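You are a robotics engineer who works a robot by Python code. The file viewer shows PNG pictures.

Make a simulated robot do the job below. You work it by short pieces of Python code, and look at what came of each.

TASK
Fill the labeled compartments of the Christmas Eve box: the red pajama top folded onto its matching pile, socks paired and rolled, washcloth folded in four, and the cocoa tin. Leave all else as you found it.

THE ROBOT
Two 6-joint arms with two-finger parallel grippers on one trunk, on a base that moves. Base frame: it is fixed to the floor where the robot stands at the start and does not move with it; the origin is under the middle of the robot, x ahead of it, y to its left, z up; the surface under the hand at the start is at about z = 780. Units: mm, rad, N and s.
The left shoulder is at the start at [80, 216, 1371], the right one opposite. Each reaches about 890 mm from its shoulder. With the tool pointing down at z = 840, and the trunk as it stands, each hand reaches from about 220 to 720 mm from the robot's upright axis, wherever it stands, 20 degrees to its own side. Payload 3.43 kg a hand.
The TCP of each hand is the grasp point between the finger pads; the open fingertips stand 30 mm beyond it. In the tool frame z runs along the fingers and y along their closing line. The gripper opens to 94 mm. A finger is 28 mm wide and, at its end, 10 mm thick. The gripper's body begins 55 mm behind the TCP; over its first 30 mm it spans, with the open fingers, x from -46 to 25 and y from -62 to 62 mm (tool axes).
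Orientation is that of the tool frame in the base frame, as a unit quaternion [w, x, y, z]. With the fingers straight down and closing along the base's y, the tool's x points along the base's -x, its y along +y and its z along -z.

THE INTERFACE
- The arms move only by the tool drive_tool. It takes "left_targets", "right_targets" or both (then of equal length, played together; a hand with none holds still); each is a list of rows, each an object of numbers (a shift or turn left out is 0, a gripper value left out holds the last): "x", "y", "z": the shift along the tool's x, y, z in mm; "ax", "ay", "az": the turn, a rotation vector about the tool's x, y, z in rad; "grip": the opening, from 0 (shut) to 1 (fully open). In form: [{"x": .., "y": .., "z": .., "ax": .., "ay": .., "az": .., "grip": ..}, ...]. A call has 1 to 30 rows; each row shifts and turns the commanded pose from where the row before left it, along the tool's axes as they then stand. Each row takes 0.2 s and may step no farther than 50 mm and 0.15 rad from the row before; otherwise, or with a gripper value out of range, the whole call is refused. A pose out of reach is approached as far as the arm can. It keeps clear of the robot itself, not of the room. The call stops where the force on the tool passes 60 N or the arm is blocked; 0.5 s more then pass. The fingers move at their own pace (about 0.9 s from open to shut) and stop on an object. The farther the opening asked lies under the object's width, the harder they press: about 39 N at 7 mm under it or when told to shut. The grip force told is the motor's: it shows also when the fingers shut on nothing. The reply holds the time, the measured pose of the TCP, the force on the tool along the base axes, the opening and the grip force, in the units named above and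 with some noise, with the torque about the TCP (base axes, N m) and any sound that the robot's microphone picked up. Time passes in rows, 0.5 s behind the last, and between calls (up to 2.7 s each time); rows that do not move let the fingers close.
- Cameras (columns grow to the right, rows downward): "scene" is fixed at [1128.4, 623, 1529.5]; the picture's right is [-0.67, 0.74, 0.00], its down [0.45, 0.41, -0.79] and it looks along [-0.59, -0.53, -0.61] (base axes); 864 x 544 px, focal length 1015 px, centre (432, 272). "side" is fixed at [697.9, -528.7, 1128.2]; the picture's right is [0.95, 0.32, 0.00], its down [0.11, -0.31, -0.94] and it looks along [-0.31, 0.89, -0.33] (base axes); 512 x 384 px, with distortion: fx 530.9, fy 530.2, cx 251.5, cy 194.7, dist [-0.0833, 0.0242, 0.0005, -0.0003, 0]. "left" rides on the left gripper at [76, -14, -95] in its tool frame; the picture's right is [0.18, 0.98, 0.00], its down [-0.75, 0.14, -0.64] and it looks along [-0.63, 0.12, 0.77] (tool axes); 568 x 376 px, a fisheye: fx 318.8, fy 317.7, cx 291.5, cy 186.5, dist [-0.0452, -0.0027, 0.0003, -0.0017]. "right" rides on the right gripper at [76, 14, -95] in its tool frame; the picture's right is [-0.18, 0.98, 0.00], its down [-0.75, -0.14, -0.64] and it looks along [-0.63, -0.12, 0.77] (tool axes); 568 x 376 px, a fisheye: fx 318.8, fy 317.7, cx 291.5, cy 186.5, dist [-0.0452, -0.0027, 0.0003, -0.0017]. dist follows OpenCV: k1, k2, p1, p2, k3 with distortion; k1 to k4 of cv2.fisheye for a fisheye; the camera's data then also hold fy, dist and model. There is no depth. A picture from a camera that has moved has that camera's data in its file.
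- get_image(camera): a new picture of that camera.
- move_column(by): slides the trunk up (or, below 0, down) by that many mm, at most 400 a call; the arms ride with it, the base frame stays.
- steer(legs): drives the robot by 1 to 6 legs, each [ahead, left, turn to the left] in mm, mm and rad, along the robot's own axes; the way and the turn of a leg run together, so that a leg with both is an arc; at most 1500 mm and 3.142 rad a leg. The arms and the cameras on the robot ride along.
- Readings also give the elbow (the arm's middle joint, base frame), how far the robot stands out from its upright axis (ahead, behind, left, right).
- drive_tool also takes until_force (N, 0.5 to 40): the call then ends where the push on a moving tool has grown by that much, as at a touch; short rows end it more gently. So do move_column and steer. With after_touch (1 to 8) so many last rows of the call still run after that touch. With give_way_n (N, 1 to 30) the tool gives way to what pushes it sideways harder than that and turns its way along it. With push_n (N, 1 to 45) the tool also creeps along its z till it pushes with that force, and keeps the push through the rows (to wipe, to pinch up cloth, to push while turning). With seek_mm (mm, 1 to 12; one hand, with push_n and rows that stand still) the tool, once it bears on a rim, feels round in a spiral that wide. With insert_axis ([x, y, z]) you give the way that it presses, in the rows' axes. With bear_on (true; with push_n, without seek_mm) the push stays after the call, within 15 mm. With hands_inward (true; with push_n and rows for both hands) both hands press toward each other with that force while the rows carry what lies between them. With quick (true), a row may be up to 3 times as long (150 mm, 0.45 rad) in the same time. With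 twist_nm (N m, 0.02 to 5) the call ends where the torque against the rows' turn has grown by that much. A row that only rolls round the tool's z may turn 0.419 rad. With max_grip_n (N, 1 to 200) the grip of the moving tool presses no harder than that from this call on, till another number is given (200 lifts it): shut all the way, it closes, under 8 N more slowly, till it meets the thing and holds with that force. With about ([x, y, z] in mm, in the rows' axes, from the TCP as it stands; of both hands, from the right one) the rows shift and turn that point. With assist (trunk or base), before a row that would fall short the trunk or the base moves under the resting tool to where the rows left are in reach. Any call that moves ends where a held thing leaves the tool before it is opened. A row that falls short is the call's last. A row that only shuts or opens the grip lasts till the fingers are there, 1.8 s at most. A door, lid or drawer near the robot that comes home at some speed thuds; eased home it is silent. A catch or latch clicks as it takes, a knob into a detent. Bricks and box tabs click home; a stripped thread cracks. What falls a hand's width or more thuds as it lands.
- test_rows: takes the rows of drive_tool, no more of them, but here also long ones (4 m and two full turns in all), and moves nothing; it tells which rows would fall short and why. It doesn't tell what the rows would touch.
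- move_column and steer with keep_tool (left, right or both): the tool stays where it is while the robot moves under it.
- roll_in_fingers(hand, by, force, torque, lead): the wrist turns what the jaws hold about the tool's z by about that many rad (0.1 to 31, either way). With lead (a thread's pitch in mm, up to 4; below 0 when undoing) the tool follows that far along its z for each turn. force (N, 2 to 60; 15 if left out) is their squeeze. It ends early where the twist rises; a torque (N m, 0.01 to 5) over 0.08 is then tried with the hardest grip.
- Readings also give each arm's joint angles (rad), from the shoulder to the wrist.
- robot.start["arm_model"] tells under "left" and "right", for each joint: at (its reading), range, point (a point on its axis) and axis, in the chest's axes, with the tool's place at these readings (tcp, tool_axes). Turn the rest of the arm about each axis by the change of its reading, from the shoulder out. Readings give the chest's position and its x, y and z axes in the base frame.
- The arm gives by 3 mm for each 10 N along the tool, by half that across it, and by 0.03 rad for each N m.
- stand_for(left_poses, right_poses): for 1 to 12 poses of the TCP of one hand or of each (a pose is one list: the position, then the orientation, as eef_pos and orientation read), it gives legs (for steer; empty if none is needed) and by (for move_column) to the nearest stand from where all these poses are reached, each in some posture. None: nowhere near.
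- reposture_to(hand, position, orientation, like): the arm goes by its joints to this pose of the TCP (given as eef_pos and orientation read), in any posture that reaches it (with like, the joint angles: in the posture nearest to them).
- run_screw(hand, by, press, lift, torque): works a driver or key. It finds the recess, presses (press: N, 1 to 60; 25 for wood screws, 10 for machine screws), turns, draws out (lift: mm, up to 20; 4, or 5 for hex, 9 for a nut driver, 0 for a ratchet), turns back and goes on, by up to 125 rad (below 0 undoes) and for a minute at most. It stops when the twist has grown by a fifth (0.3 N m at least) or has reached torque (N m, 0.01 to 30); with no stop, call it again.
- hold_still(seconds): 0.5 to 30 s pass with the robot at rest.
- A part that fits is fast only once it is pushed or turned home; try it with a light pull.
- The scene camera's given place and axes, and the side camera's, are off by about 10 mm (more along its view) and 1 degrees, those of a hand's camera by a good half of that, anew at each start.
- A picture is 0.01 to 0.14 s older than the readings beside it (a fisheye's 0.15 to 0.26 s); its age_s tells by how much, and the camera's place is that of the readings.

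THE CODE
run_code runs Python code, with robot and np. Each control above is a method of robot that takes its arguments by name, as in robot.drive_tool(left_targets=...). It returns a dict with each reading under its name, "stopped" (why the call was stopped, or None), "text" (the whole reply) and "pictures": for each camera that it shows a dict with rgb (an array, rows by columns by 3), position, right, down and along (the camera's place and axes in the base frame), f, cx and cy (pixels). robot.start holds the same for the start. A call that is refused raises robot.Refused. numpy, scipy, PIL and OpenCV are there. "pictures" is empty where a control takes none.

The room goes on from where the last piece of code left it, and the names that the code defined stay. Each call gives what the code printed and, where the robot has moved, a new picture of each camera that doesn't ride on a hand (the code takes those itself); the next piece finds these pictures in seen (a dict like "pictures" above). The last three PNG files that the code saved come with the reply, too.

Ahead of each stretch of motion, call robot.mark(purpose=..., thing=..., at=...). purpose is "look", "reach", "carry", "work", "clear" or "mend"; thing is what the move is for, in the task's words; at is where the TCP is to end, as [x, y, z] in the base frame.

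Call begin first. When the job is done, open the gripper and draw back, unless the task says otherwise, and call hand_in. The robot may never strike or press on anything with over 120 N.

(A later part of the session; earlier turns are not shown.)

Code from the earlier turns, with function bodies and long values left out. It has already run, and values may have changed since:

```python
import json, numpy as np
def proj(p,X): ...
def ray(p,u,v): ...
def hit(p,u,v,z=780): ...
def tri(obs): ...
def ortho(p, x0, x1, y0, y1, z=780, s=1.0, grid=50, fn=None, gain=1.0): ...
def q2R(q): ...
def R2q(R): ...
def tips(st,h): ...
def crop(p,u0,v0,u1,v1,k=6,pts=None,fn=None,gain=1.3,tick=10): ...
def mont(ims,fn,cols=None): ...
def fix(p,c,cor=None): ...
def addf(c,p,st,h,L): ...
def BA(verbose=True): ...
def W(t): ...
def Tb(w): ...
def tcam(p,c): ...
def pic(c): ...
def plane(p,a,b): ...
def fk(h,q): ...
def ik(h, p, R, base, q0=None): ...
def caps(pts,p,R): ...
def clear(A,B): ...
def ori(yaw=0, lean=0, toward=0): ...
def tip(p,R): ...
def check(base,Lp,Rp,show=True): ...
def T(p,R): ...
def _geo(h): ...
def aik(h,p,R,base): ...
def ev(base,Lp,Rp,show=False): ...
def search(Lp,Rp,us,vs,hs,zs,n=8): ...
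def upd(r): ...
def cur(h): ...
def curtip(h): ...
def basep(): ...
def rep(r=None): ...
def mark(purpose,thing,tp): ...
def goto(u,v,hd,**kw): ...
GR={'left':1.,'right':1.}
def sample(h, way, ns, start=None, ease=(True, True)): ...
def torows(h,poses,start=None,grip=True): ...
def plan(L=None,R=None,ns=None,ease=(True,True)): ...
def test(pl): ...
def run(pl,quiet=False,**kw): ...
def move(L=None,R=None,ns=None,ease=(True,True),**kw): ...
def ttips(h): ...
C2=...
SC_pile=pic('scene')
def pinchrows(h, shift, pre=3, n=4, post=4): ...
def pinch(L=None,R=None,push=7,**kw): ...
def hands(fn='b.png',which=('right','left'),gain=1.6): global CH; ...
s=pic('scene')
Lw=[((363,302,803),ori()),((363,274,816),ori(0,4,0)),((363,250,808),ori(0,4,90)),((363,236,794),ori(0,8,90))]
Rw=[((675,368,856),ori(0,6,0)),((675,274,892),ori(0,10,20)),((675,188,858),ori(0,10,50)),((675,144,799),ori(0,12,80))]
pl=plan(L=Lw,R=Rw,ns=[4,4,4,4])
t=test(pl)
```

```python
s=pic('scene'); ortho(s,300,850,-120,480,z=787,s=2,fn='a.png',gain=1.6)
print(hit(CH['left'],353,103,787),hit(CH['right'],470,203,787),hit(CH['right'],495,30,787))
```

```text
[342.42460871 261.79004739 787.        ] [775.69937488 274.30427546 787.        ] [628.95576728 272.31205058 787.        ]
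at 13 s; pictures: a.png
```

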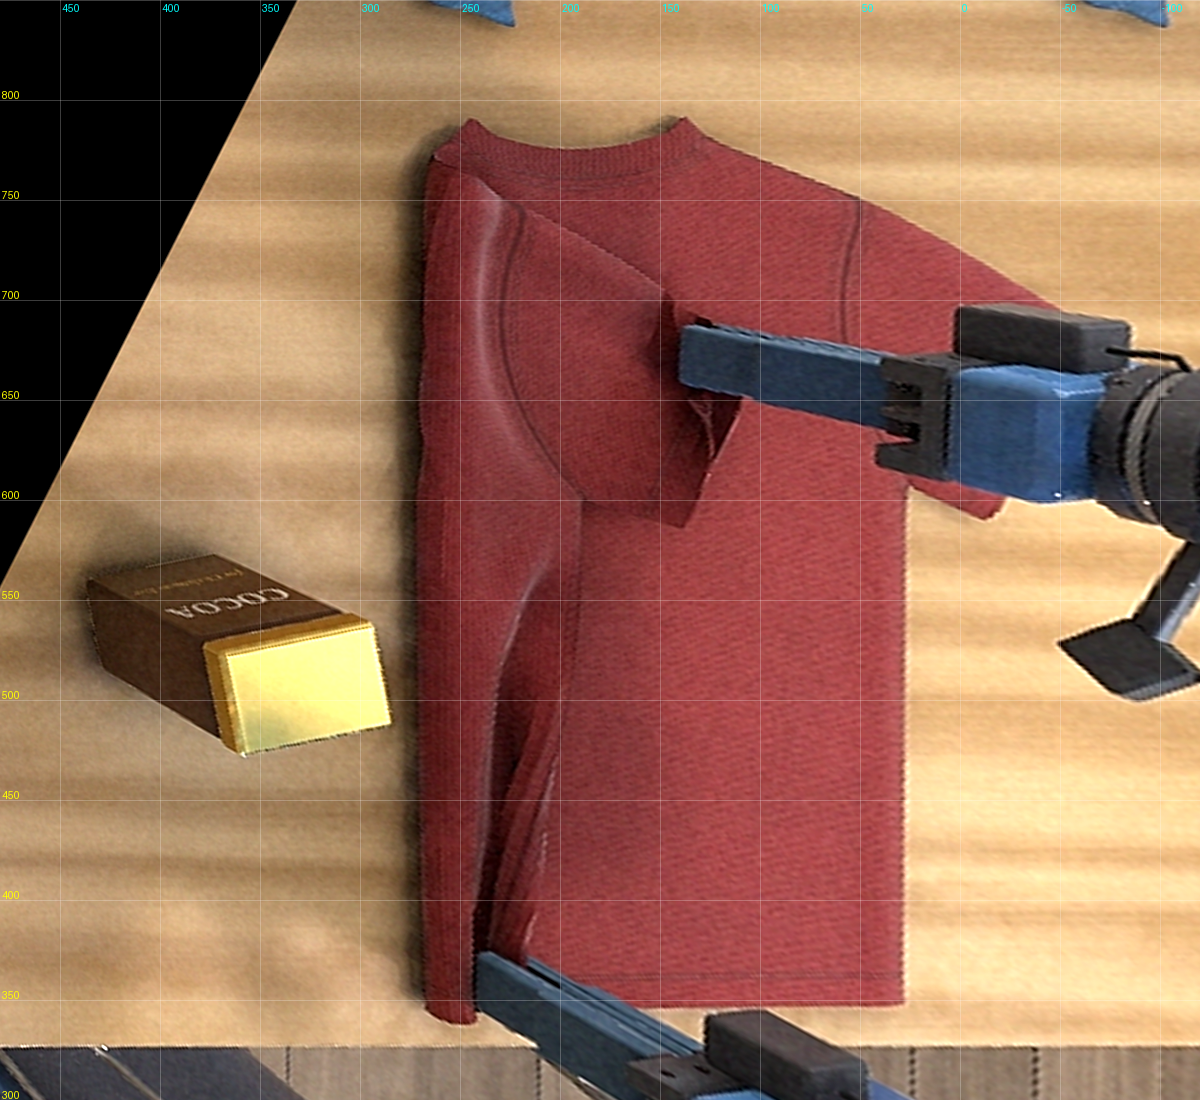

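```python
Lw=[((363,220,795),ori(0,8,90),44),((363,192,808),ori(0,8,90),44),((372,215,850),ori(10,8,20),44),((420,370,895),ori(35,14,10),44),((540,540,900),ori(62,8,45),44)]
Rw=[((675,126,799),ori(0,12,80),44),((675,98,812),ori(0,10,80),44),((660,95,850),ori(10,8,40),44),((560,150,865),ori(35,8,30),44),((420,260,860),ori(62,10,50),44)]
pl=plan(L=Lw,R=Rw,ns=[4,2,2,4,6]); t=test(pl)
if 'every row' in t:
    mark('clear','red pajama top',(540,540,930))
    run(pl)
```

```text
rows 18 model [ 0.16 34.68]
left hand would fall short: row 2, 3, 4, 5, 6 (row 2: the arm would meet the robot's body; short by 3.0 mm and 0.0 rad; another posture of the arm reaches the last pose; with assist the robot looks for a place from which the rows are in reach)
at 13 s; pictures: scene, side
```

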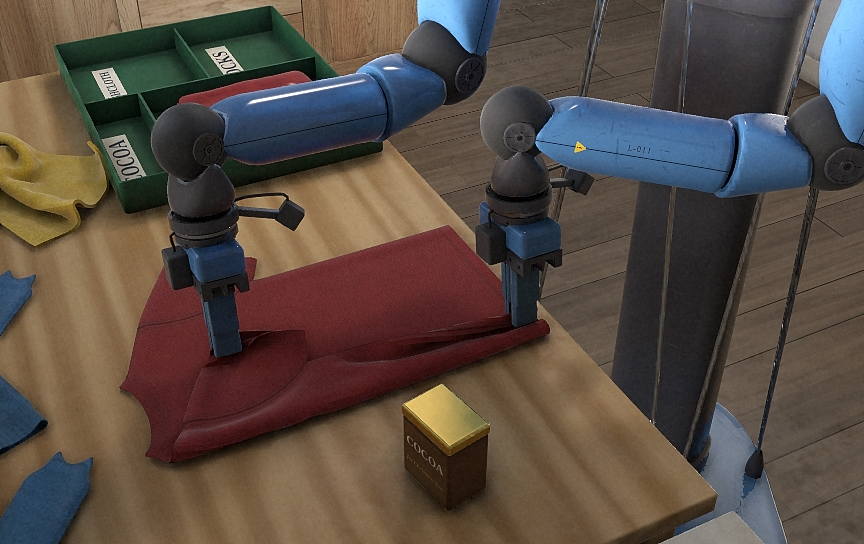

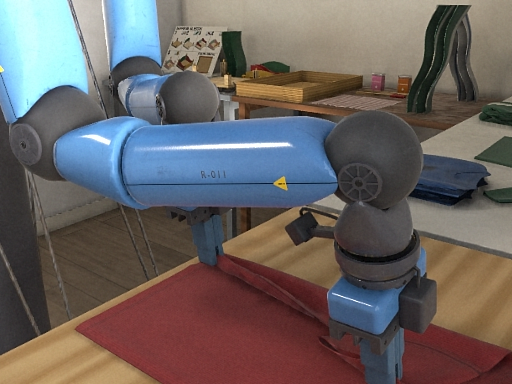

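```python
Lw=[((363,220,795),ori(0,2,90),44),((363,192,808),ori(0,7,-90),44),((378,222,850),ori(10,6,-20),44),((425,375,895),ori(35,14,10),44),((540,540,900),ori(62,8,45),44)]
pl=plan(L=Lw,R=Rw,ns=[4,2,2,4,6]); t=test(pl)
if 'every row' in t:
    mark('clear','red pajama top',(540,540,930))
    run(pl)
```

```text
rows 18 model [ 0.16 74.65]
every row is in reach
["left joints allow a turn about the tool's z of: [3.665, -2.094]", "right joints allow a turn about the tool's z of: [2.967, -2.967]"]
left tip [539.5 541.2 899.6] z [ 0.1   0.1  -0.99] y [-0.88  0.47 -0.04] open 43.7 gf 0.0 F [-1.3 -0.2 -0.7]
right tip [419.8 259.6 860.9] z [ 0.11  0.14 -0.98] y [-0.88  0.47 -0.03] open 44.1 gf 0.1 F [-0.9  0.   1.7]
base [  88.3  150.4   31.8 1371.2] t 16.9
at 17 s; pictures: scene, side
```

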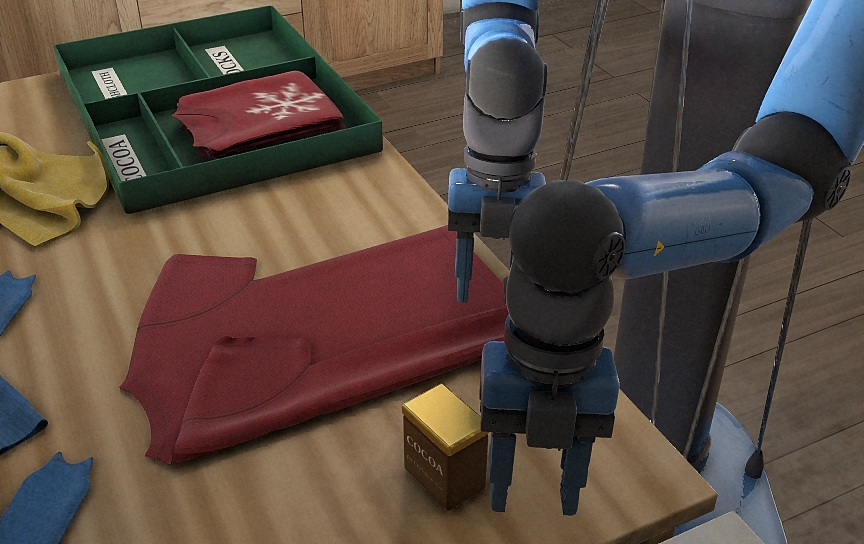

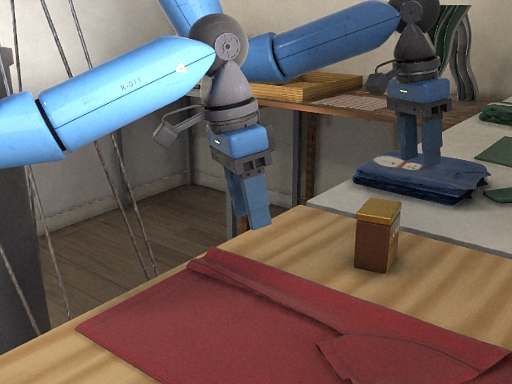

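```python
s=pic('scene'); d=pic('side'); hr=pic('right')
mont([ortho(s,300,850,-120,330,z=785,s=1.7,gain=1.6),ortho(d,300,850,-120,330,z=785,s=1.7,gain=1.6)],'a.png')
mont([crop(d,150,220,450,384,k=4,tick=20,gain=1.7),crop(hr,0,0,568,376,k=2,tick=20,gain=1.6)],'b.png',1)
```

```text
at 17 s; pictures: a.png, b.png
```

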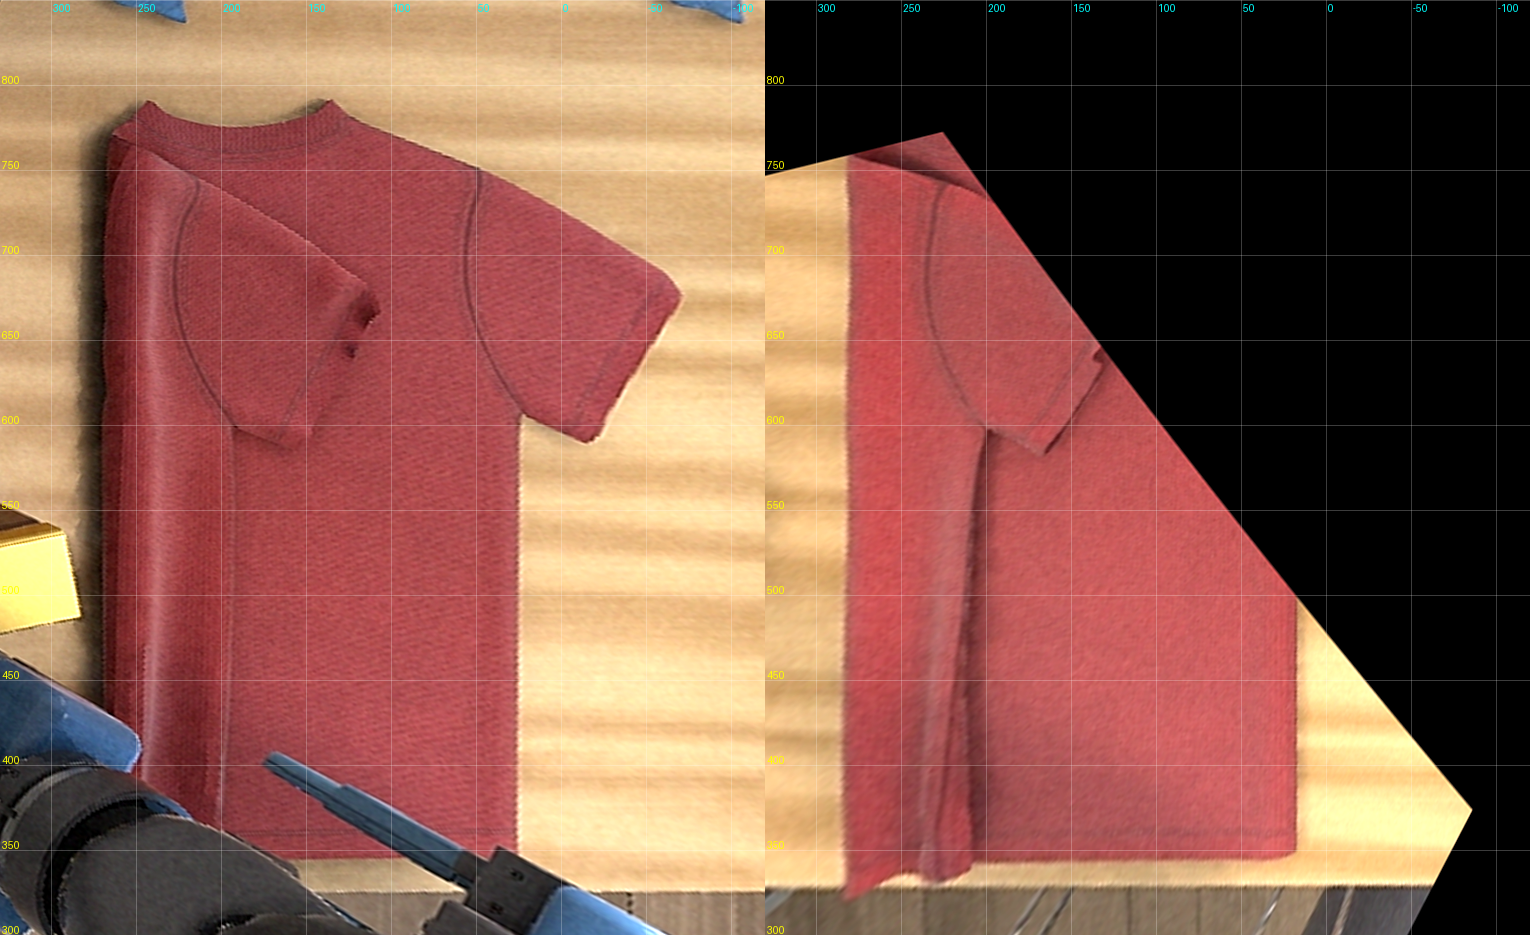

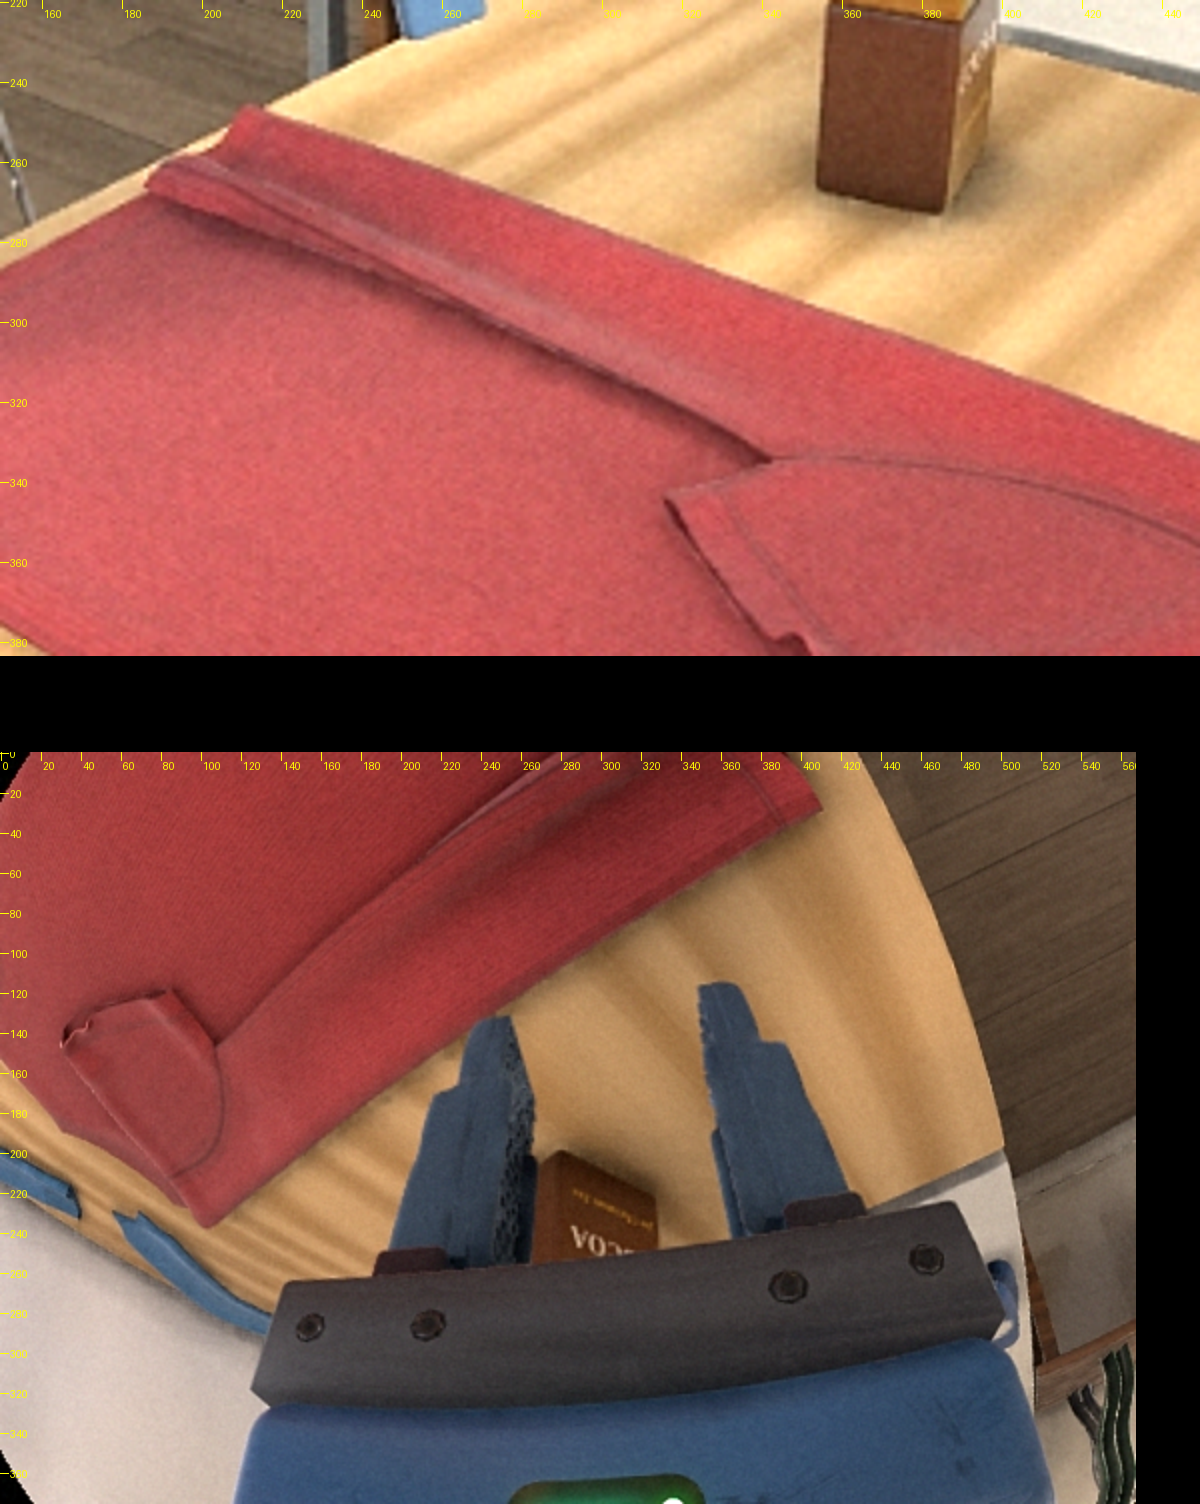

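```python
print(hit(s,173.5,254.5,782),hit(s,449.5,225.5,782))
mark('reach','red pajama top',(675,-62,820))
goto(90,210,-32)
Lw=[((672,-55,835),ori(0),40),((675,-62,790),ori(),40)]
Rw=[((366,30,820),ori(0),40),((363,34,790),ori(),40)]
pl=plan(L=Lw,R=Rw,ns=[4,3]); t=test(pl)
if 'every row' in t:
    run(pl); hands()
```

```text
[676.50357607 -74.35510341 782.        ] [343.51254759  24.78575198 782.        ]
left tip [643.2 -13.  899.3] z [ 0.13 -0.05 -0.99] y [ 0.02  1.   -0.04] open 43.7 gf 0.1 F [ 1.3  0.2 -0.3]
right tip [338.9 -34.9 861.3] z [ 0.17 -0.03 -0.98] y [ 0.02  1.   -0.03] open 44.1 gf 0.1 F [-2.5  0.2  0.8]
base [  87.6  210.2  -31.3 1371.2] t 20.0
rows 7 model [ 0.07 65.13]
every row is in reach
["left joints allow a turn about the tool's z of: [3.665, -2.094]", "right joints allow a turn about the tool's z of: [2.793, -3.142]"]
left tip [674.5 -61.7 790. ] z [ 0.  0. -1.] y [0. 1. 0.] open 40.7 gf 0.0 F [-0.7  0.2 -0.1]
right tip [363.5  34.5 790. ] z [ 0. -0. -1.] y [-0.  1. -0.] open 41.1 gf 0.0 F [0.6 2.2 1. ]
base [  87.6  210.2  -31.2 1371.2] t 21.9
at 22 s; pictures: scene, side, b.png
```

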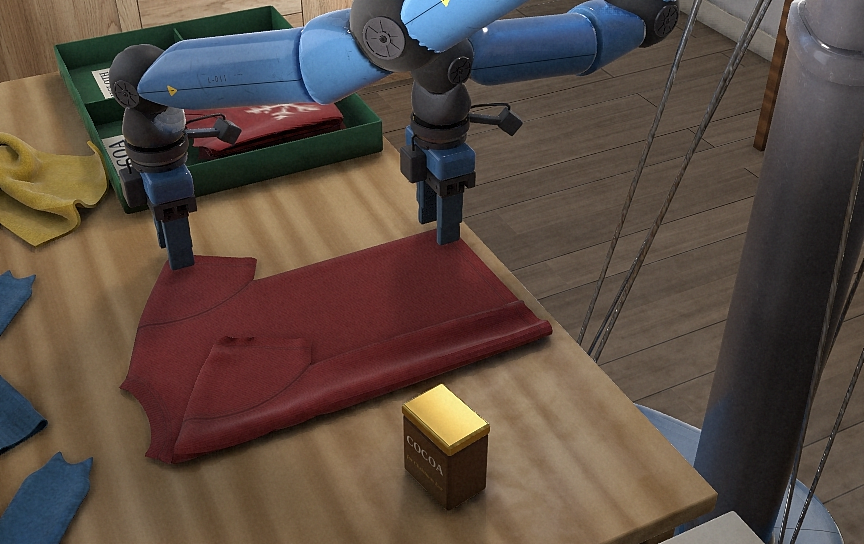

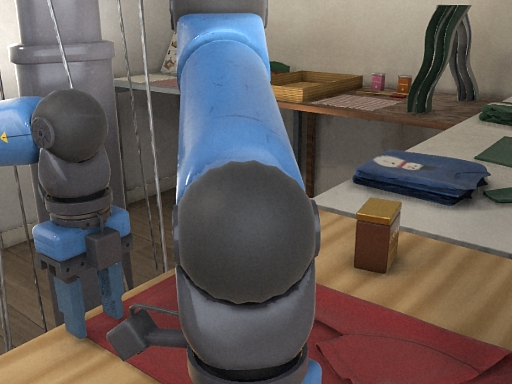

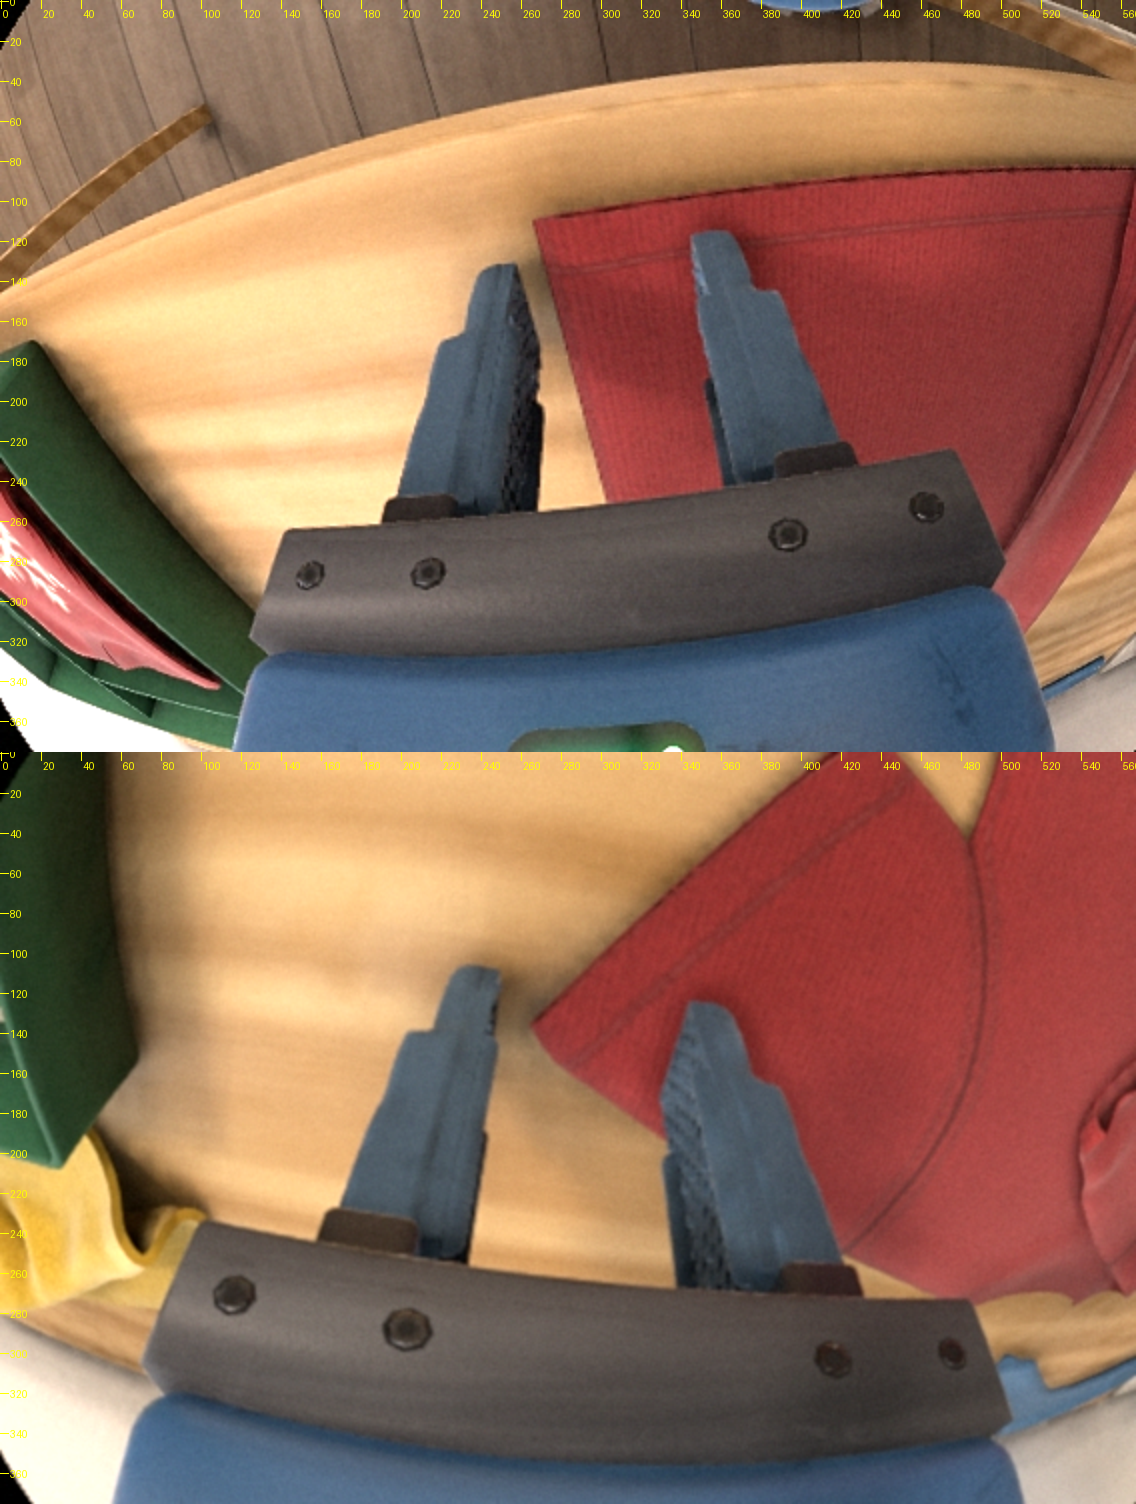

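```python
print(hit(CH['right'],266,109,782),hit(CH['left'],265.5,136,782))
mark('work','red pajama top',(675,-44,812))
move(L=[((675,-61,783),ori())],R=[((363,35,783),ori())],ns=[2])
pinch(L=(0,17,0),R=(0,17,0),pre=2)
hands();
```

```text
[342.85628195  18.83890959 782.        ] [678.892486   -73.86608577 782.        ]
["left joints allow a turn about the tool's z of: [3.665, -2.094]", "right joints allow a turn about the tool's z of: [2.793, -3.142]"]
left tip [675.1 -60.9 783.5] z [-0.  0. -1.] y [0. 1. 0.] open 40.7 gf 0.1 F [-0.6  1.5  0.8]
right tip [362.1  35.  783.2] z [-0. -0. -1.] y [-0.  1. -0.] open 41.1 gf 0.1 F [0.1 1.  3.4]
base [  87.6  210.2  -31.2 1371.2] t 22.8
["left joints allow a turn about the tool's z of: [3.665, -2.094]", "right joints allow a turn about the tool's z of: [2.793, -3.142]"]
left tip [675.5 -46.2 782.3] z [ 0. -0. -1.] y [ 0.  1. -0.] open 3.1 gf 8.6 F [-0.5 -1.6  6.4]
right tip [362.8  51.4 782.2] z [ 0.  0. -1.] y [-0.  1.  0.] open 3.8 gf 15.8 F [-0.3  0.6  9.6]
base [  87.5  210.1  -31.2 1371.3] t 25.0
at 25 s; pictures: scene, side, b.png
```

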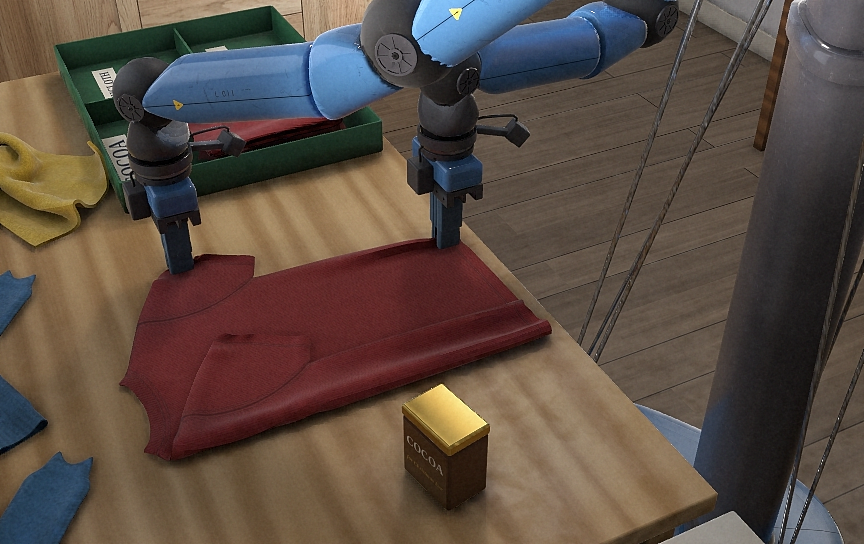

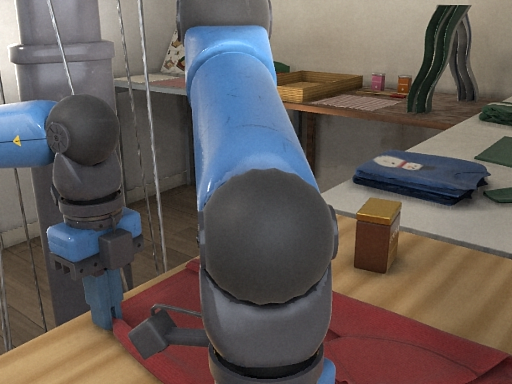

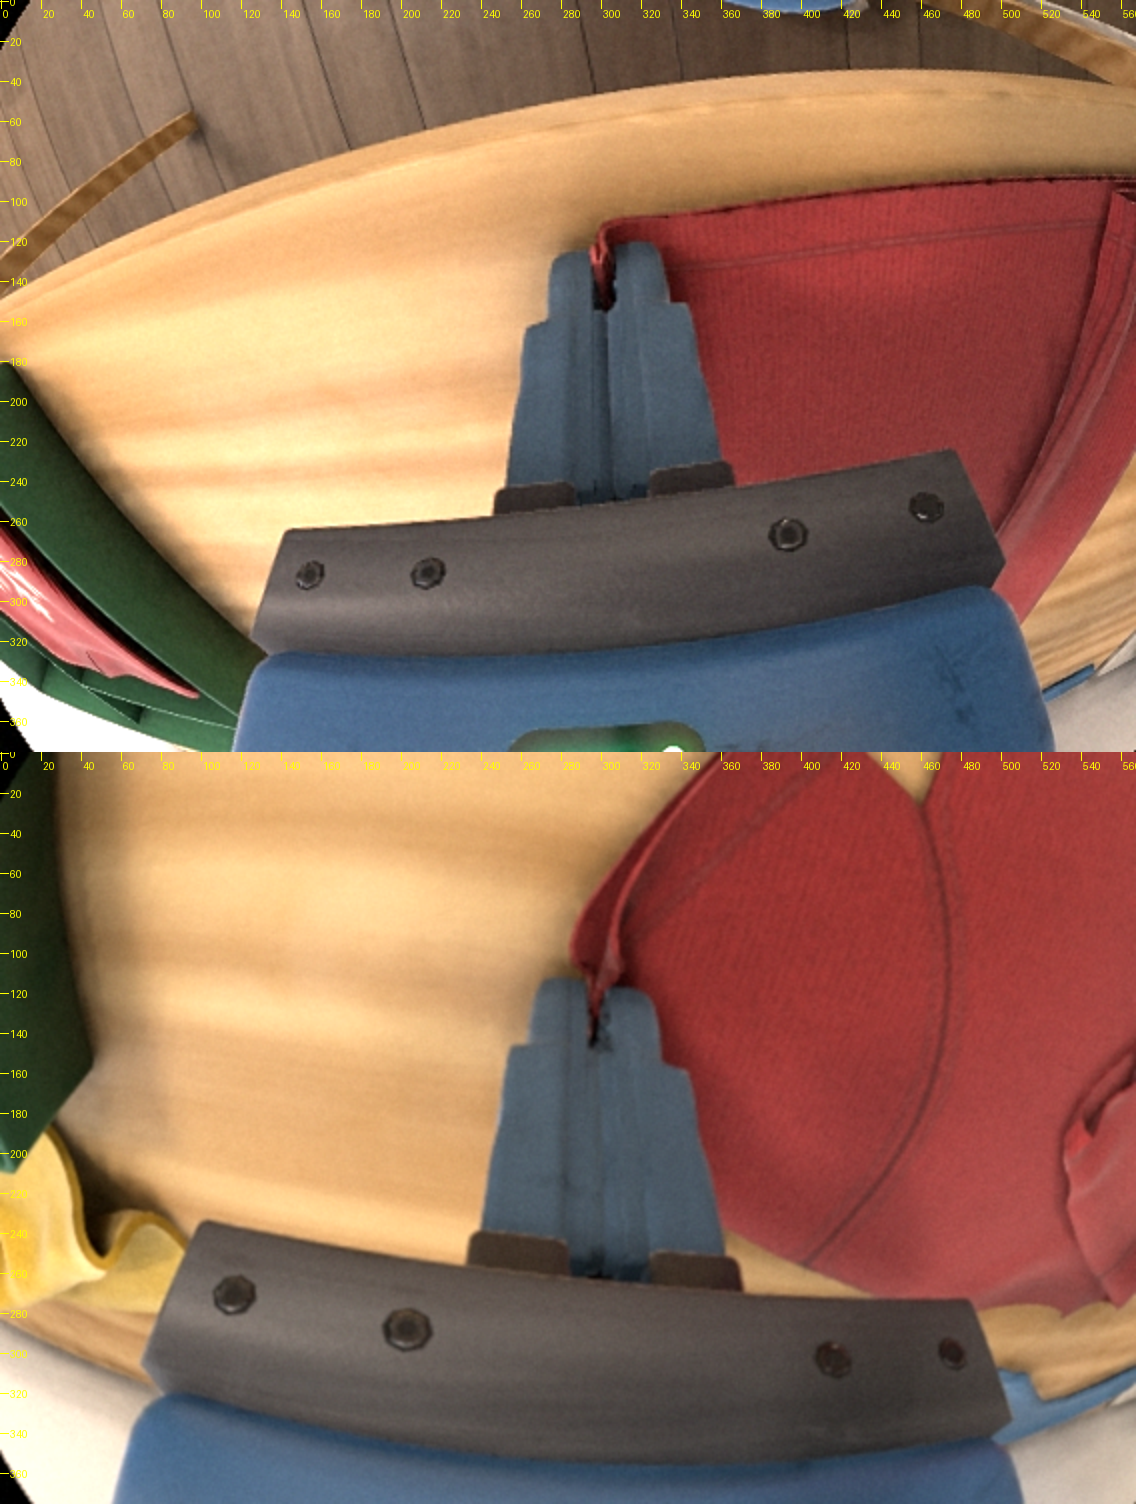

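```python
Rw=[((363,60,802),ori()),((363,84,815),ori(0,4,0)),((363,105,808),ori(0,4,-90)),((363,118,794),ori(0,8,-90))]
Lw=[((675,-6,858),ori(0,6,0)),((675,91,895),ori(0,10,-20)),((675,182,862),ori(0,12,-50)),((675,228,804),ori(0,16,-80))]
pl=plan(L=Lw,R=Rw,ns=[4,4,4,4]); t=test(pl)
if 'every row' in t:
    mark('work','red pajama top',(675,228,833))
    run(pl); hands()
    s=pic('scene'); ortho(s,300,850,0,380,z=787,s=2,fn='a.png',gain=1.6)
```

```text
rows 16 model [ 0.19 54.39]
every row is in reach
["left joints allow a turn about the tool's z of: [3.142, -2.793]", "right joints allow a turn about the tool's z of: [2.443, -3.316]"]
left tip [673.5 230.6 801.1] z [ 0.05 -0.27 -0.96] y [ 0.    0.96 -0.27] open 3.1 gf 8.0 F [-0.3 -0.3  1.2]
right tip [363.3 118.2 791.6] z [-0.   -0.14 -0.99] y [ 0.    0.99 -0.14] open 3.8 gf 16.3 F [-1.8  1.7  3.1]
base [  87.6  210.2  -31.2 1371.2] t 28.8
at 29 s; pictures: scene, side, b.png, a.png
```

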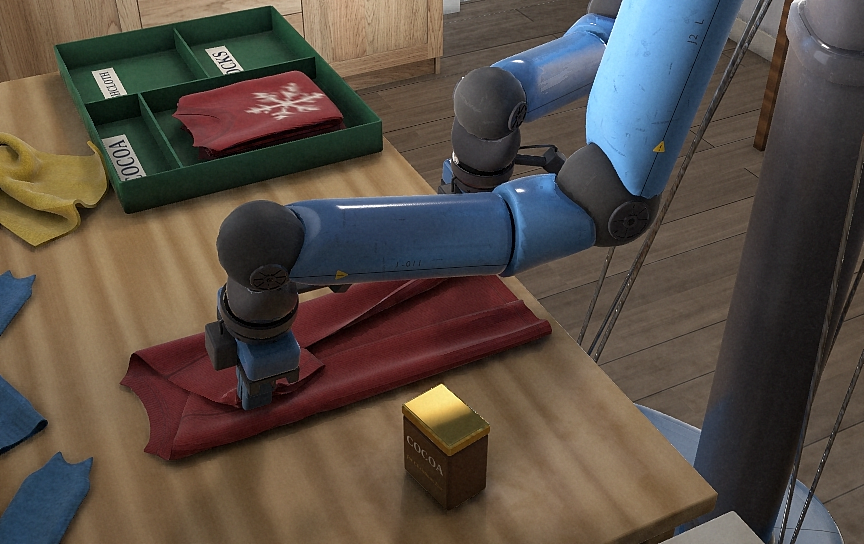

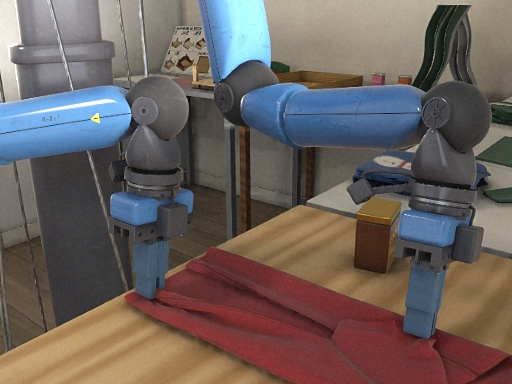

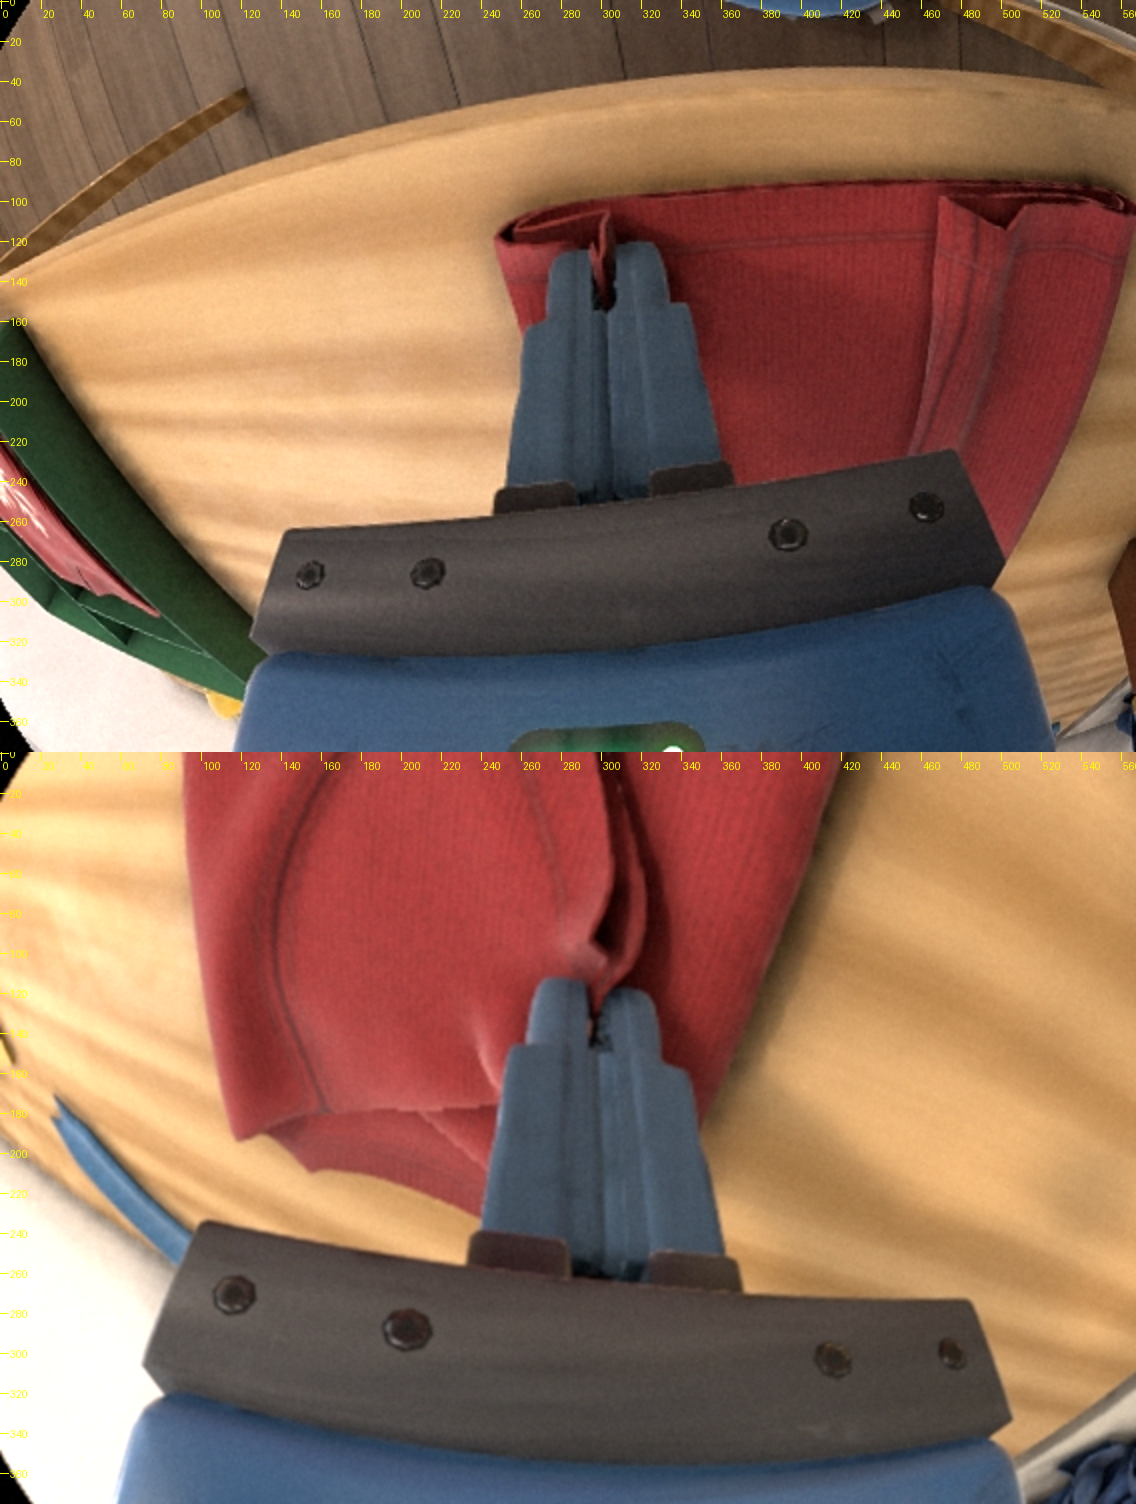

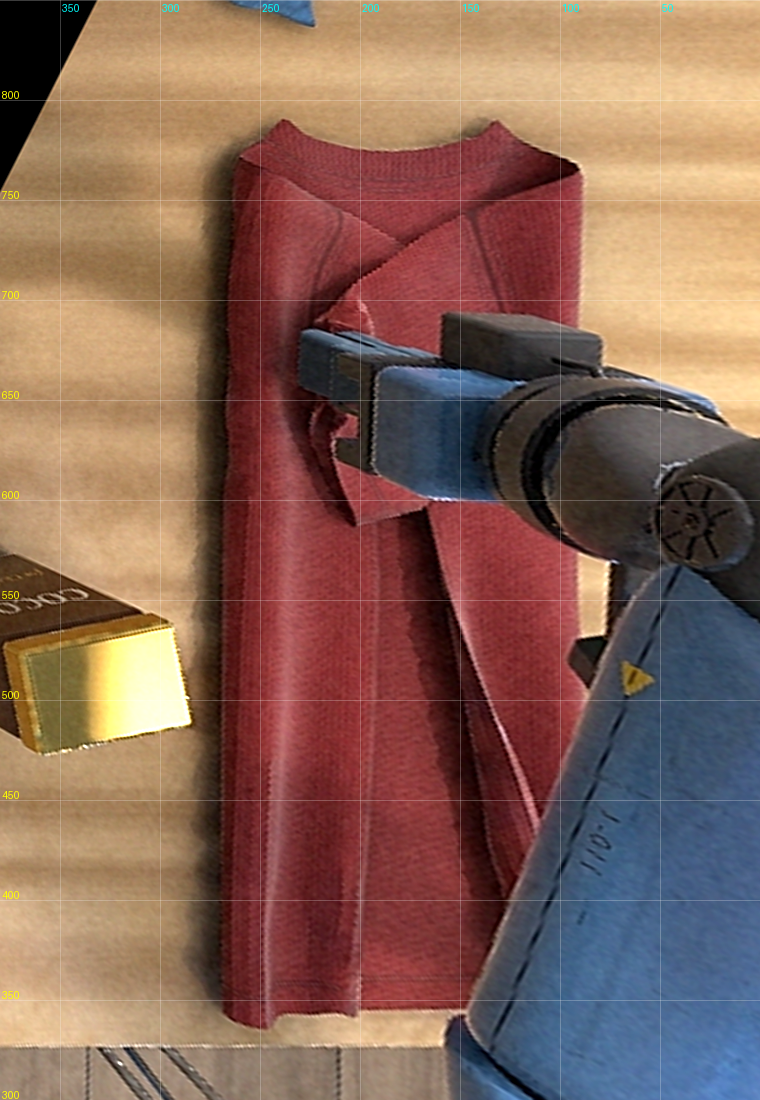

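```python
Rw=[((363,134,795),ori(0,2,-90),40),((363,163,807),ori(0,7,90),40),((370,130,848),ori(10,6,20),40),((345,45,865),ori(35,10,-20),40),((305,-35,862),ori(59,10,-31),40)]
Lw=[((675,245,805),ori(0,16,-80),40),((675,268,820),ori(-5,12,-80),40),((655,262,855),ori(-25,8,-40),40),((540,210,868),ori(-75,8,-30),40),((405,135,862),ori(-121,10,-31),40)]
pl=plan(L=Lw,R=Rw,ns=[4,2,3,6,6]); t=test(pl)
Lp=[T((358,245,784),ori(-90,8,0)),T((420,245,900),ori(-90,20,0)),T((560,245,950),ori(-90,15,0)),T((690,245,890),ori(-90,0,0)),T((740,245,808),ori(-90,10,180))]
Rp=[T((358,115,784),ori(90,8,0)),T((420,115,900),ori(90,20,0)),T((560,115,950),ori(90,15,0)),T((690,115,890),ori(90,0,0)),T((740,115,808),ori(90,10,180))]
for b in [(100,180,0,1371),(100,180,0,1310),(90,180,0,1290)]: print(b); ev(b,Lp,Rp,True)
```

```text
rows 21 model [ 0.16 88.59]
every row is in reach
(100, 180, 0, 1371)
L m 0.44 D 411.75 yaw -0.80 q2 -0.41 q4 2.07 q6 1.57 q7 0.77 e[ 103.  475. 1024.] | R m 0.44 D 411.79 yaw 0.80 q2 -0.41 q4 2.07 q6 1.57 q7 -0.77 e[ 103. -115. 1024.] | clear 30
L m 0.22 D 333.08 yaw -0.76 q2 -0.33 q4 2.35 q6 1.76 q7 0.89 e[ 120.  452. 1016.] | R m 0.22 D 333.13 yaw 0.76 q2 -0.33 q4 2.35 q6 1.75 q7 -0.89 e[ 120.  -92. 1016.] | clear 30
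L m 0.03 D 403.07 yaw -0.44 q2 0.11 q4 2.10 q6 1.98 q7 1.19 e[ 250.  363. 1015.] | R m 0.03 D 403.10 yaw 0.44 q2 0.11 q4 2.10 q6 1.98 q7 -1.19 e[ 250.   -3. 1015.] | clear 30
L m 0.17 D 586.26 yaw -0.29 q2 0.53 q4 1.30 q6 1.83 q7 1.28 e[ 387.  335. 1078.] | R m 0.17 D 586.29 yaw 0.29 q2 0.53 q4 1.30 q6 1.83 q7 -1.28 e[ 387.   25. 1078.] | clear 30
L m -0.19 D 702.91 yaw -0.25 q2 0.97 q4 0.23 q6 1.37 q7 1.34 e[ 490.  318. 1198.] | R m -0.19 D 702.93 yaw 0.25 q2 0.97 q4 0.23 q6 1.37 q7 -1.34 e[ 490.   42. 1198.] | clear 30
(100, 180, 0, 1310)
L m 0.25 D 360.57 yaw -0.80 q2 -0.40 q4 2.26 q6 1.76 q7 0.79 e[106. 471. 962.] | R m 0.25 D 360.61 yaw 0.80 q2 -0.40 q4 2.26 q6 1.76 q7 -0.79 e[ 106. -112.  962.] | clear 30
L m 0.03 D 290.03 yaw -0.76 q2 -0.24 q4 2.49 q6 1.98 q7 0.95 e[143. 430. 949.] | R m 0.03 D 290.08 yaw 0.76 q2 -0.24 q4 2.49 q6 1.98 q7 -0.95 e[143. -70. 949.] | clear 30
L m -0.17 D 377.48 yaw -0.44 q2 0.22 q4 2.20 q6 2.17 q7 1.22 e[283. 347. 964.] | R m -0.17 D 377.52 yaw 0.44 q2 0.22 q4 2.20 q6 2.17 q7 -1.22 e[283.  13. 964.] | clear 30
L m 0.01 D 563.37 yaw -0.29 q2 0.57 q4 1.43 q6 2.00 q7 1.28 e[ 398.  331. 1026.] | R m 0.01 D 563.40 yaw 0.29 q2 0.57 q4 1.43 q6 2.00 q7 -1.28 e[ 398.   29. 1026.] | clear 30
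L m 0.08 D 676.26 yaw -0.25 q2 0.92 q4 0.52 q6 1.60 q7 1.33 e[ 480.  320. 1119.] | R m 0.08 D 676.28 yaw 0.25 q2 0.92 q4 0.52 q6 1.60 q7 -1.33 e[ 480.   40. 1119.] | clear 30
(90, 180, 0, 1290)
L m 0.17 D 348.83 yaw -0.77 q2 -0.36 q4 2.30 q6 1.83 q7 0.83 e[103. 461. 938.] | R m 0.17 D 348.88 yaw 0.77 q2 -0.36 q4 2.30 q6 1.83 q7 -0.83 e[ 103. -101.  938.] | clear 30
L m -0.05 D 283.27 yaw -0.73 q2 -0.18 q4 2.51 q6 2.06 q7 1.00 e[149. 414. 927.] | R m -0.05 D 283.32 yaw 0.73 q2 -0.18 q4 2.51 q6 2.06 q7 -1.00 e[149. -54. 927.] | clear 30
L m -0.22 D 379.54 yaw -0.43 q2 0.28 q4 2.19 q6 2.22 q7 1.24 e[293. 339. 952.] | R m -0.22 D 379.58 yaw 0.43 q2 0.28 q4 2.19 q6 2.22 q7 -1.24 e[293.  21. 952.] | clear 30
L m -0.02 D 566.29 yaw -0.28 q2 0.62 q4 1.41 q6 2.03 q7 1.29 e[ 401.  329. 1017.] | R m -0.02 D 566.32 yaw 0.28 q2 0.62 q4 1.41 q6 2.03 q7 -1.29 e[ 401.   31. 1017.] | clear 30
L m 0.06 D 677.51 yaw -0.24 q2 0.96 q4 0.49 q6 1.62 q7 1.33 e[ 479.  319. 1113.] | R m 0.06 D 677.53 yaw 0.24 q2 0.96 q4 0.49 q6 1.62 q7 -1.33 e[ 479.   40. 1113.] | clear 30
at 29 s; pictures: scene, side
```

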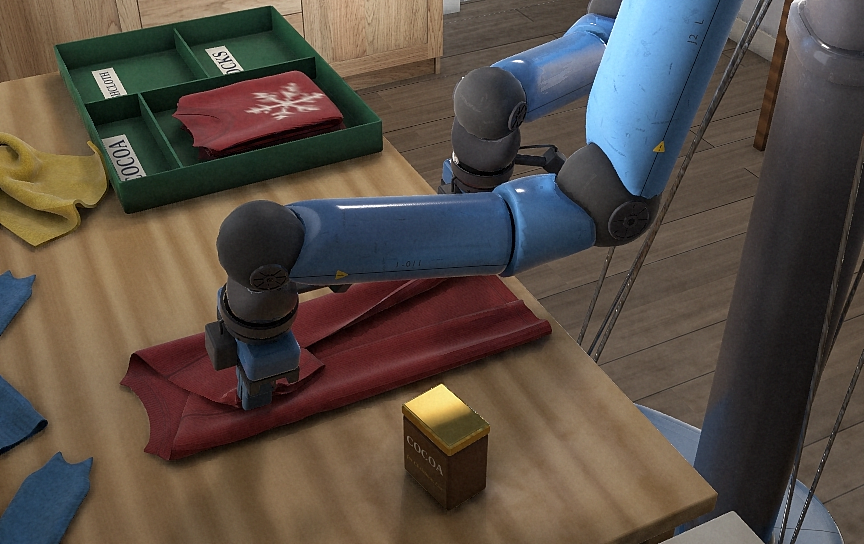

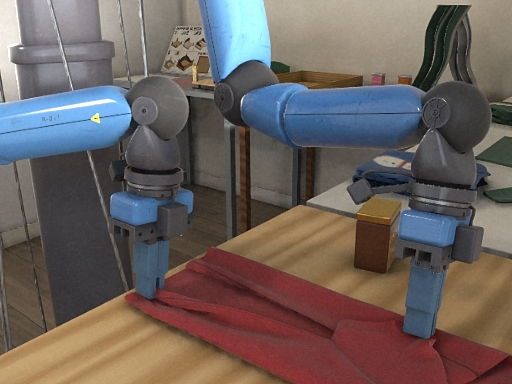

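```python
mark('clear','red pajama top',(405,135,892))
run(pl)
mark('reach','red pajama top',(358,245,820))
goto(98,180,0)
s=pic('scene'); d=pic('side')
mont([ortho(s,300,850,0,380,z=787,s=2,gain=1.6),ortho(d,300,850,0,380,z=787,s=2,gain=1.6)],'a.png')
hands();
```

```text
["left joints allow a turn about the tool's z of: [1.92, -4.014]", "right joints allow a turn about the tool's z of: [4.014, -1.92]"]
left tip [406.2 135.  863.2] z [ 0.14 -0.09 -0.99] y [ 0.84 -0.51  0.17] open 39.9 gf 0.0 F [ 1.7 -0.2 -1.4]
right tip [305.6 -35.4 861.3] z [ 0.14 -0.09 -0.99] y [-0.84  0.51 -0.17] open 39.7 gf 0.1 F [-0.3  2.1  2.9]
base [  87.6  210.2  -31.2 1371.2] t 33.5
left tip [408.9 281.8 862.6] z [ 0.17 -0.   -0.99] y [0.99 0.01 0.17] open 39.9 gf 0.1 F [-1.4  0.2  0.1]
right tip [412.7  84.  861.1] z [ 0.17 -0.   -0.99] y [-0.99 -0.01 -0.17] open 39.7 gf 0.1 F [ 0.1 -0.5  1.9]
base [1.0060e+02 1.7830e+02 4.0000e-01 1.3712e+03] t 35.3
at 35 s; pictures: scene, side, a.png, b.png
```

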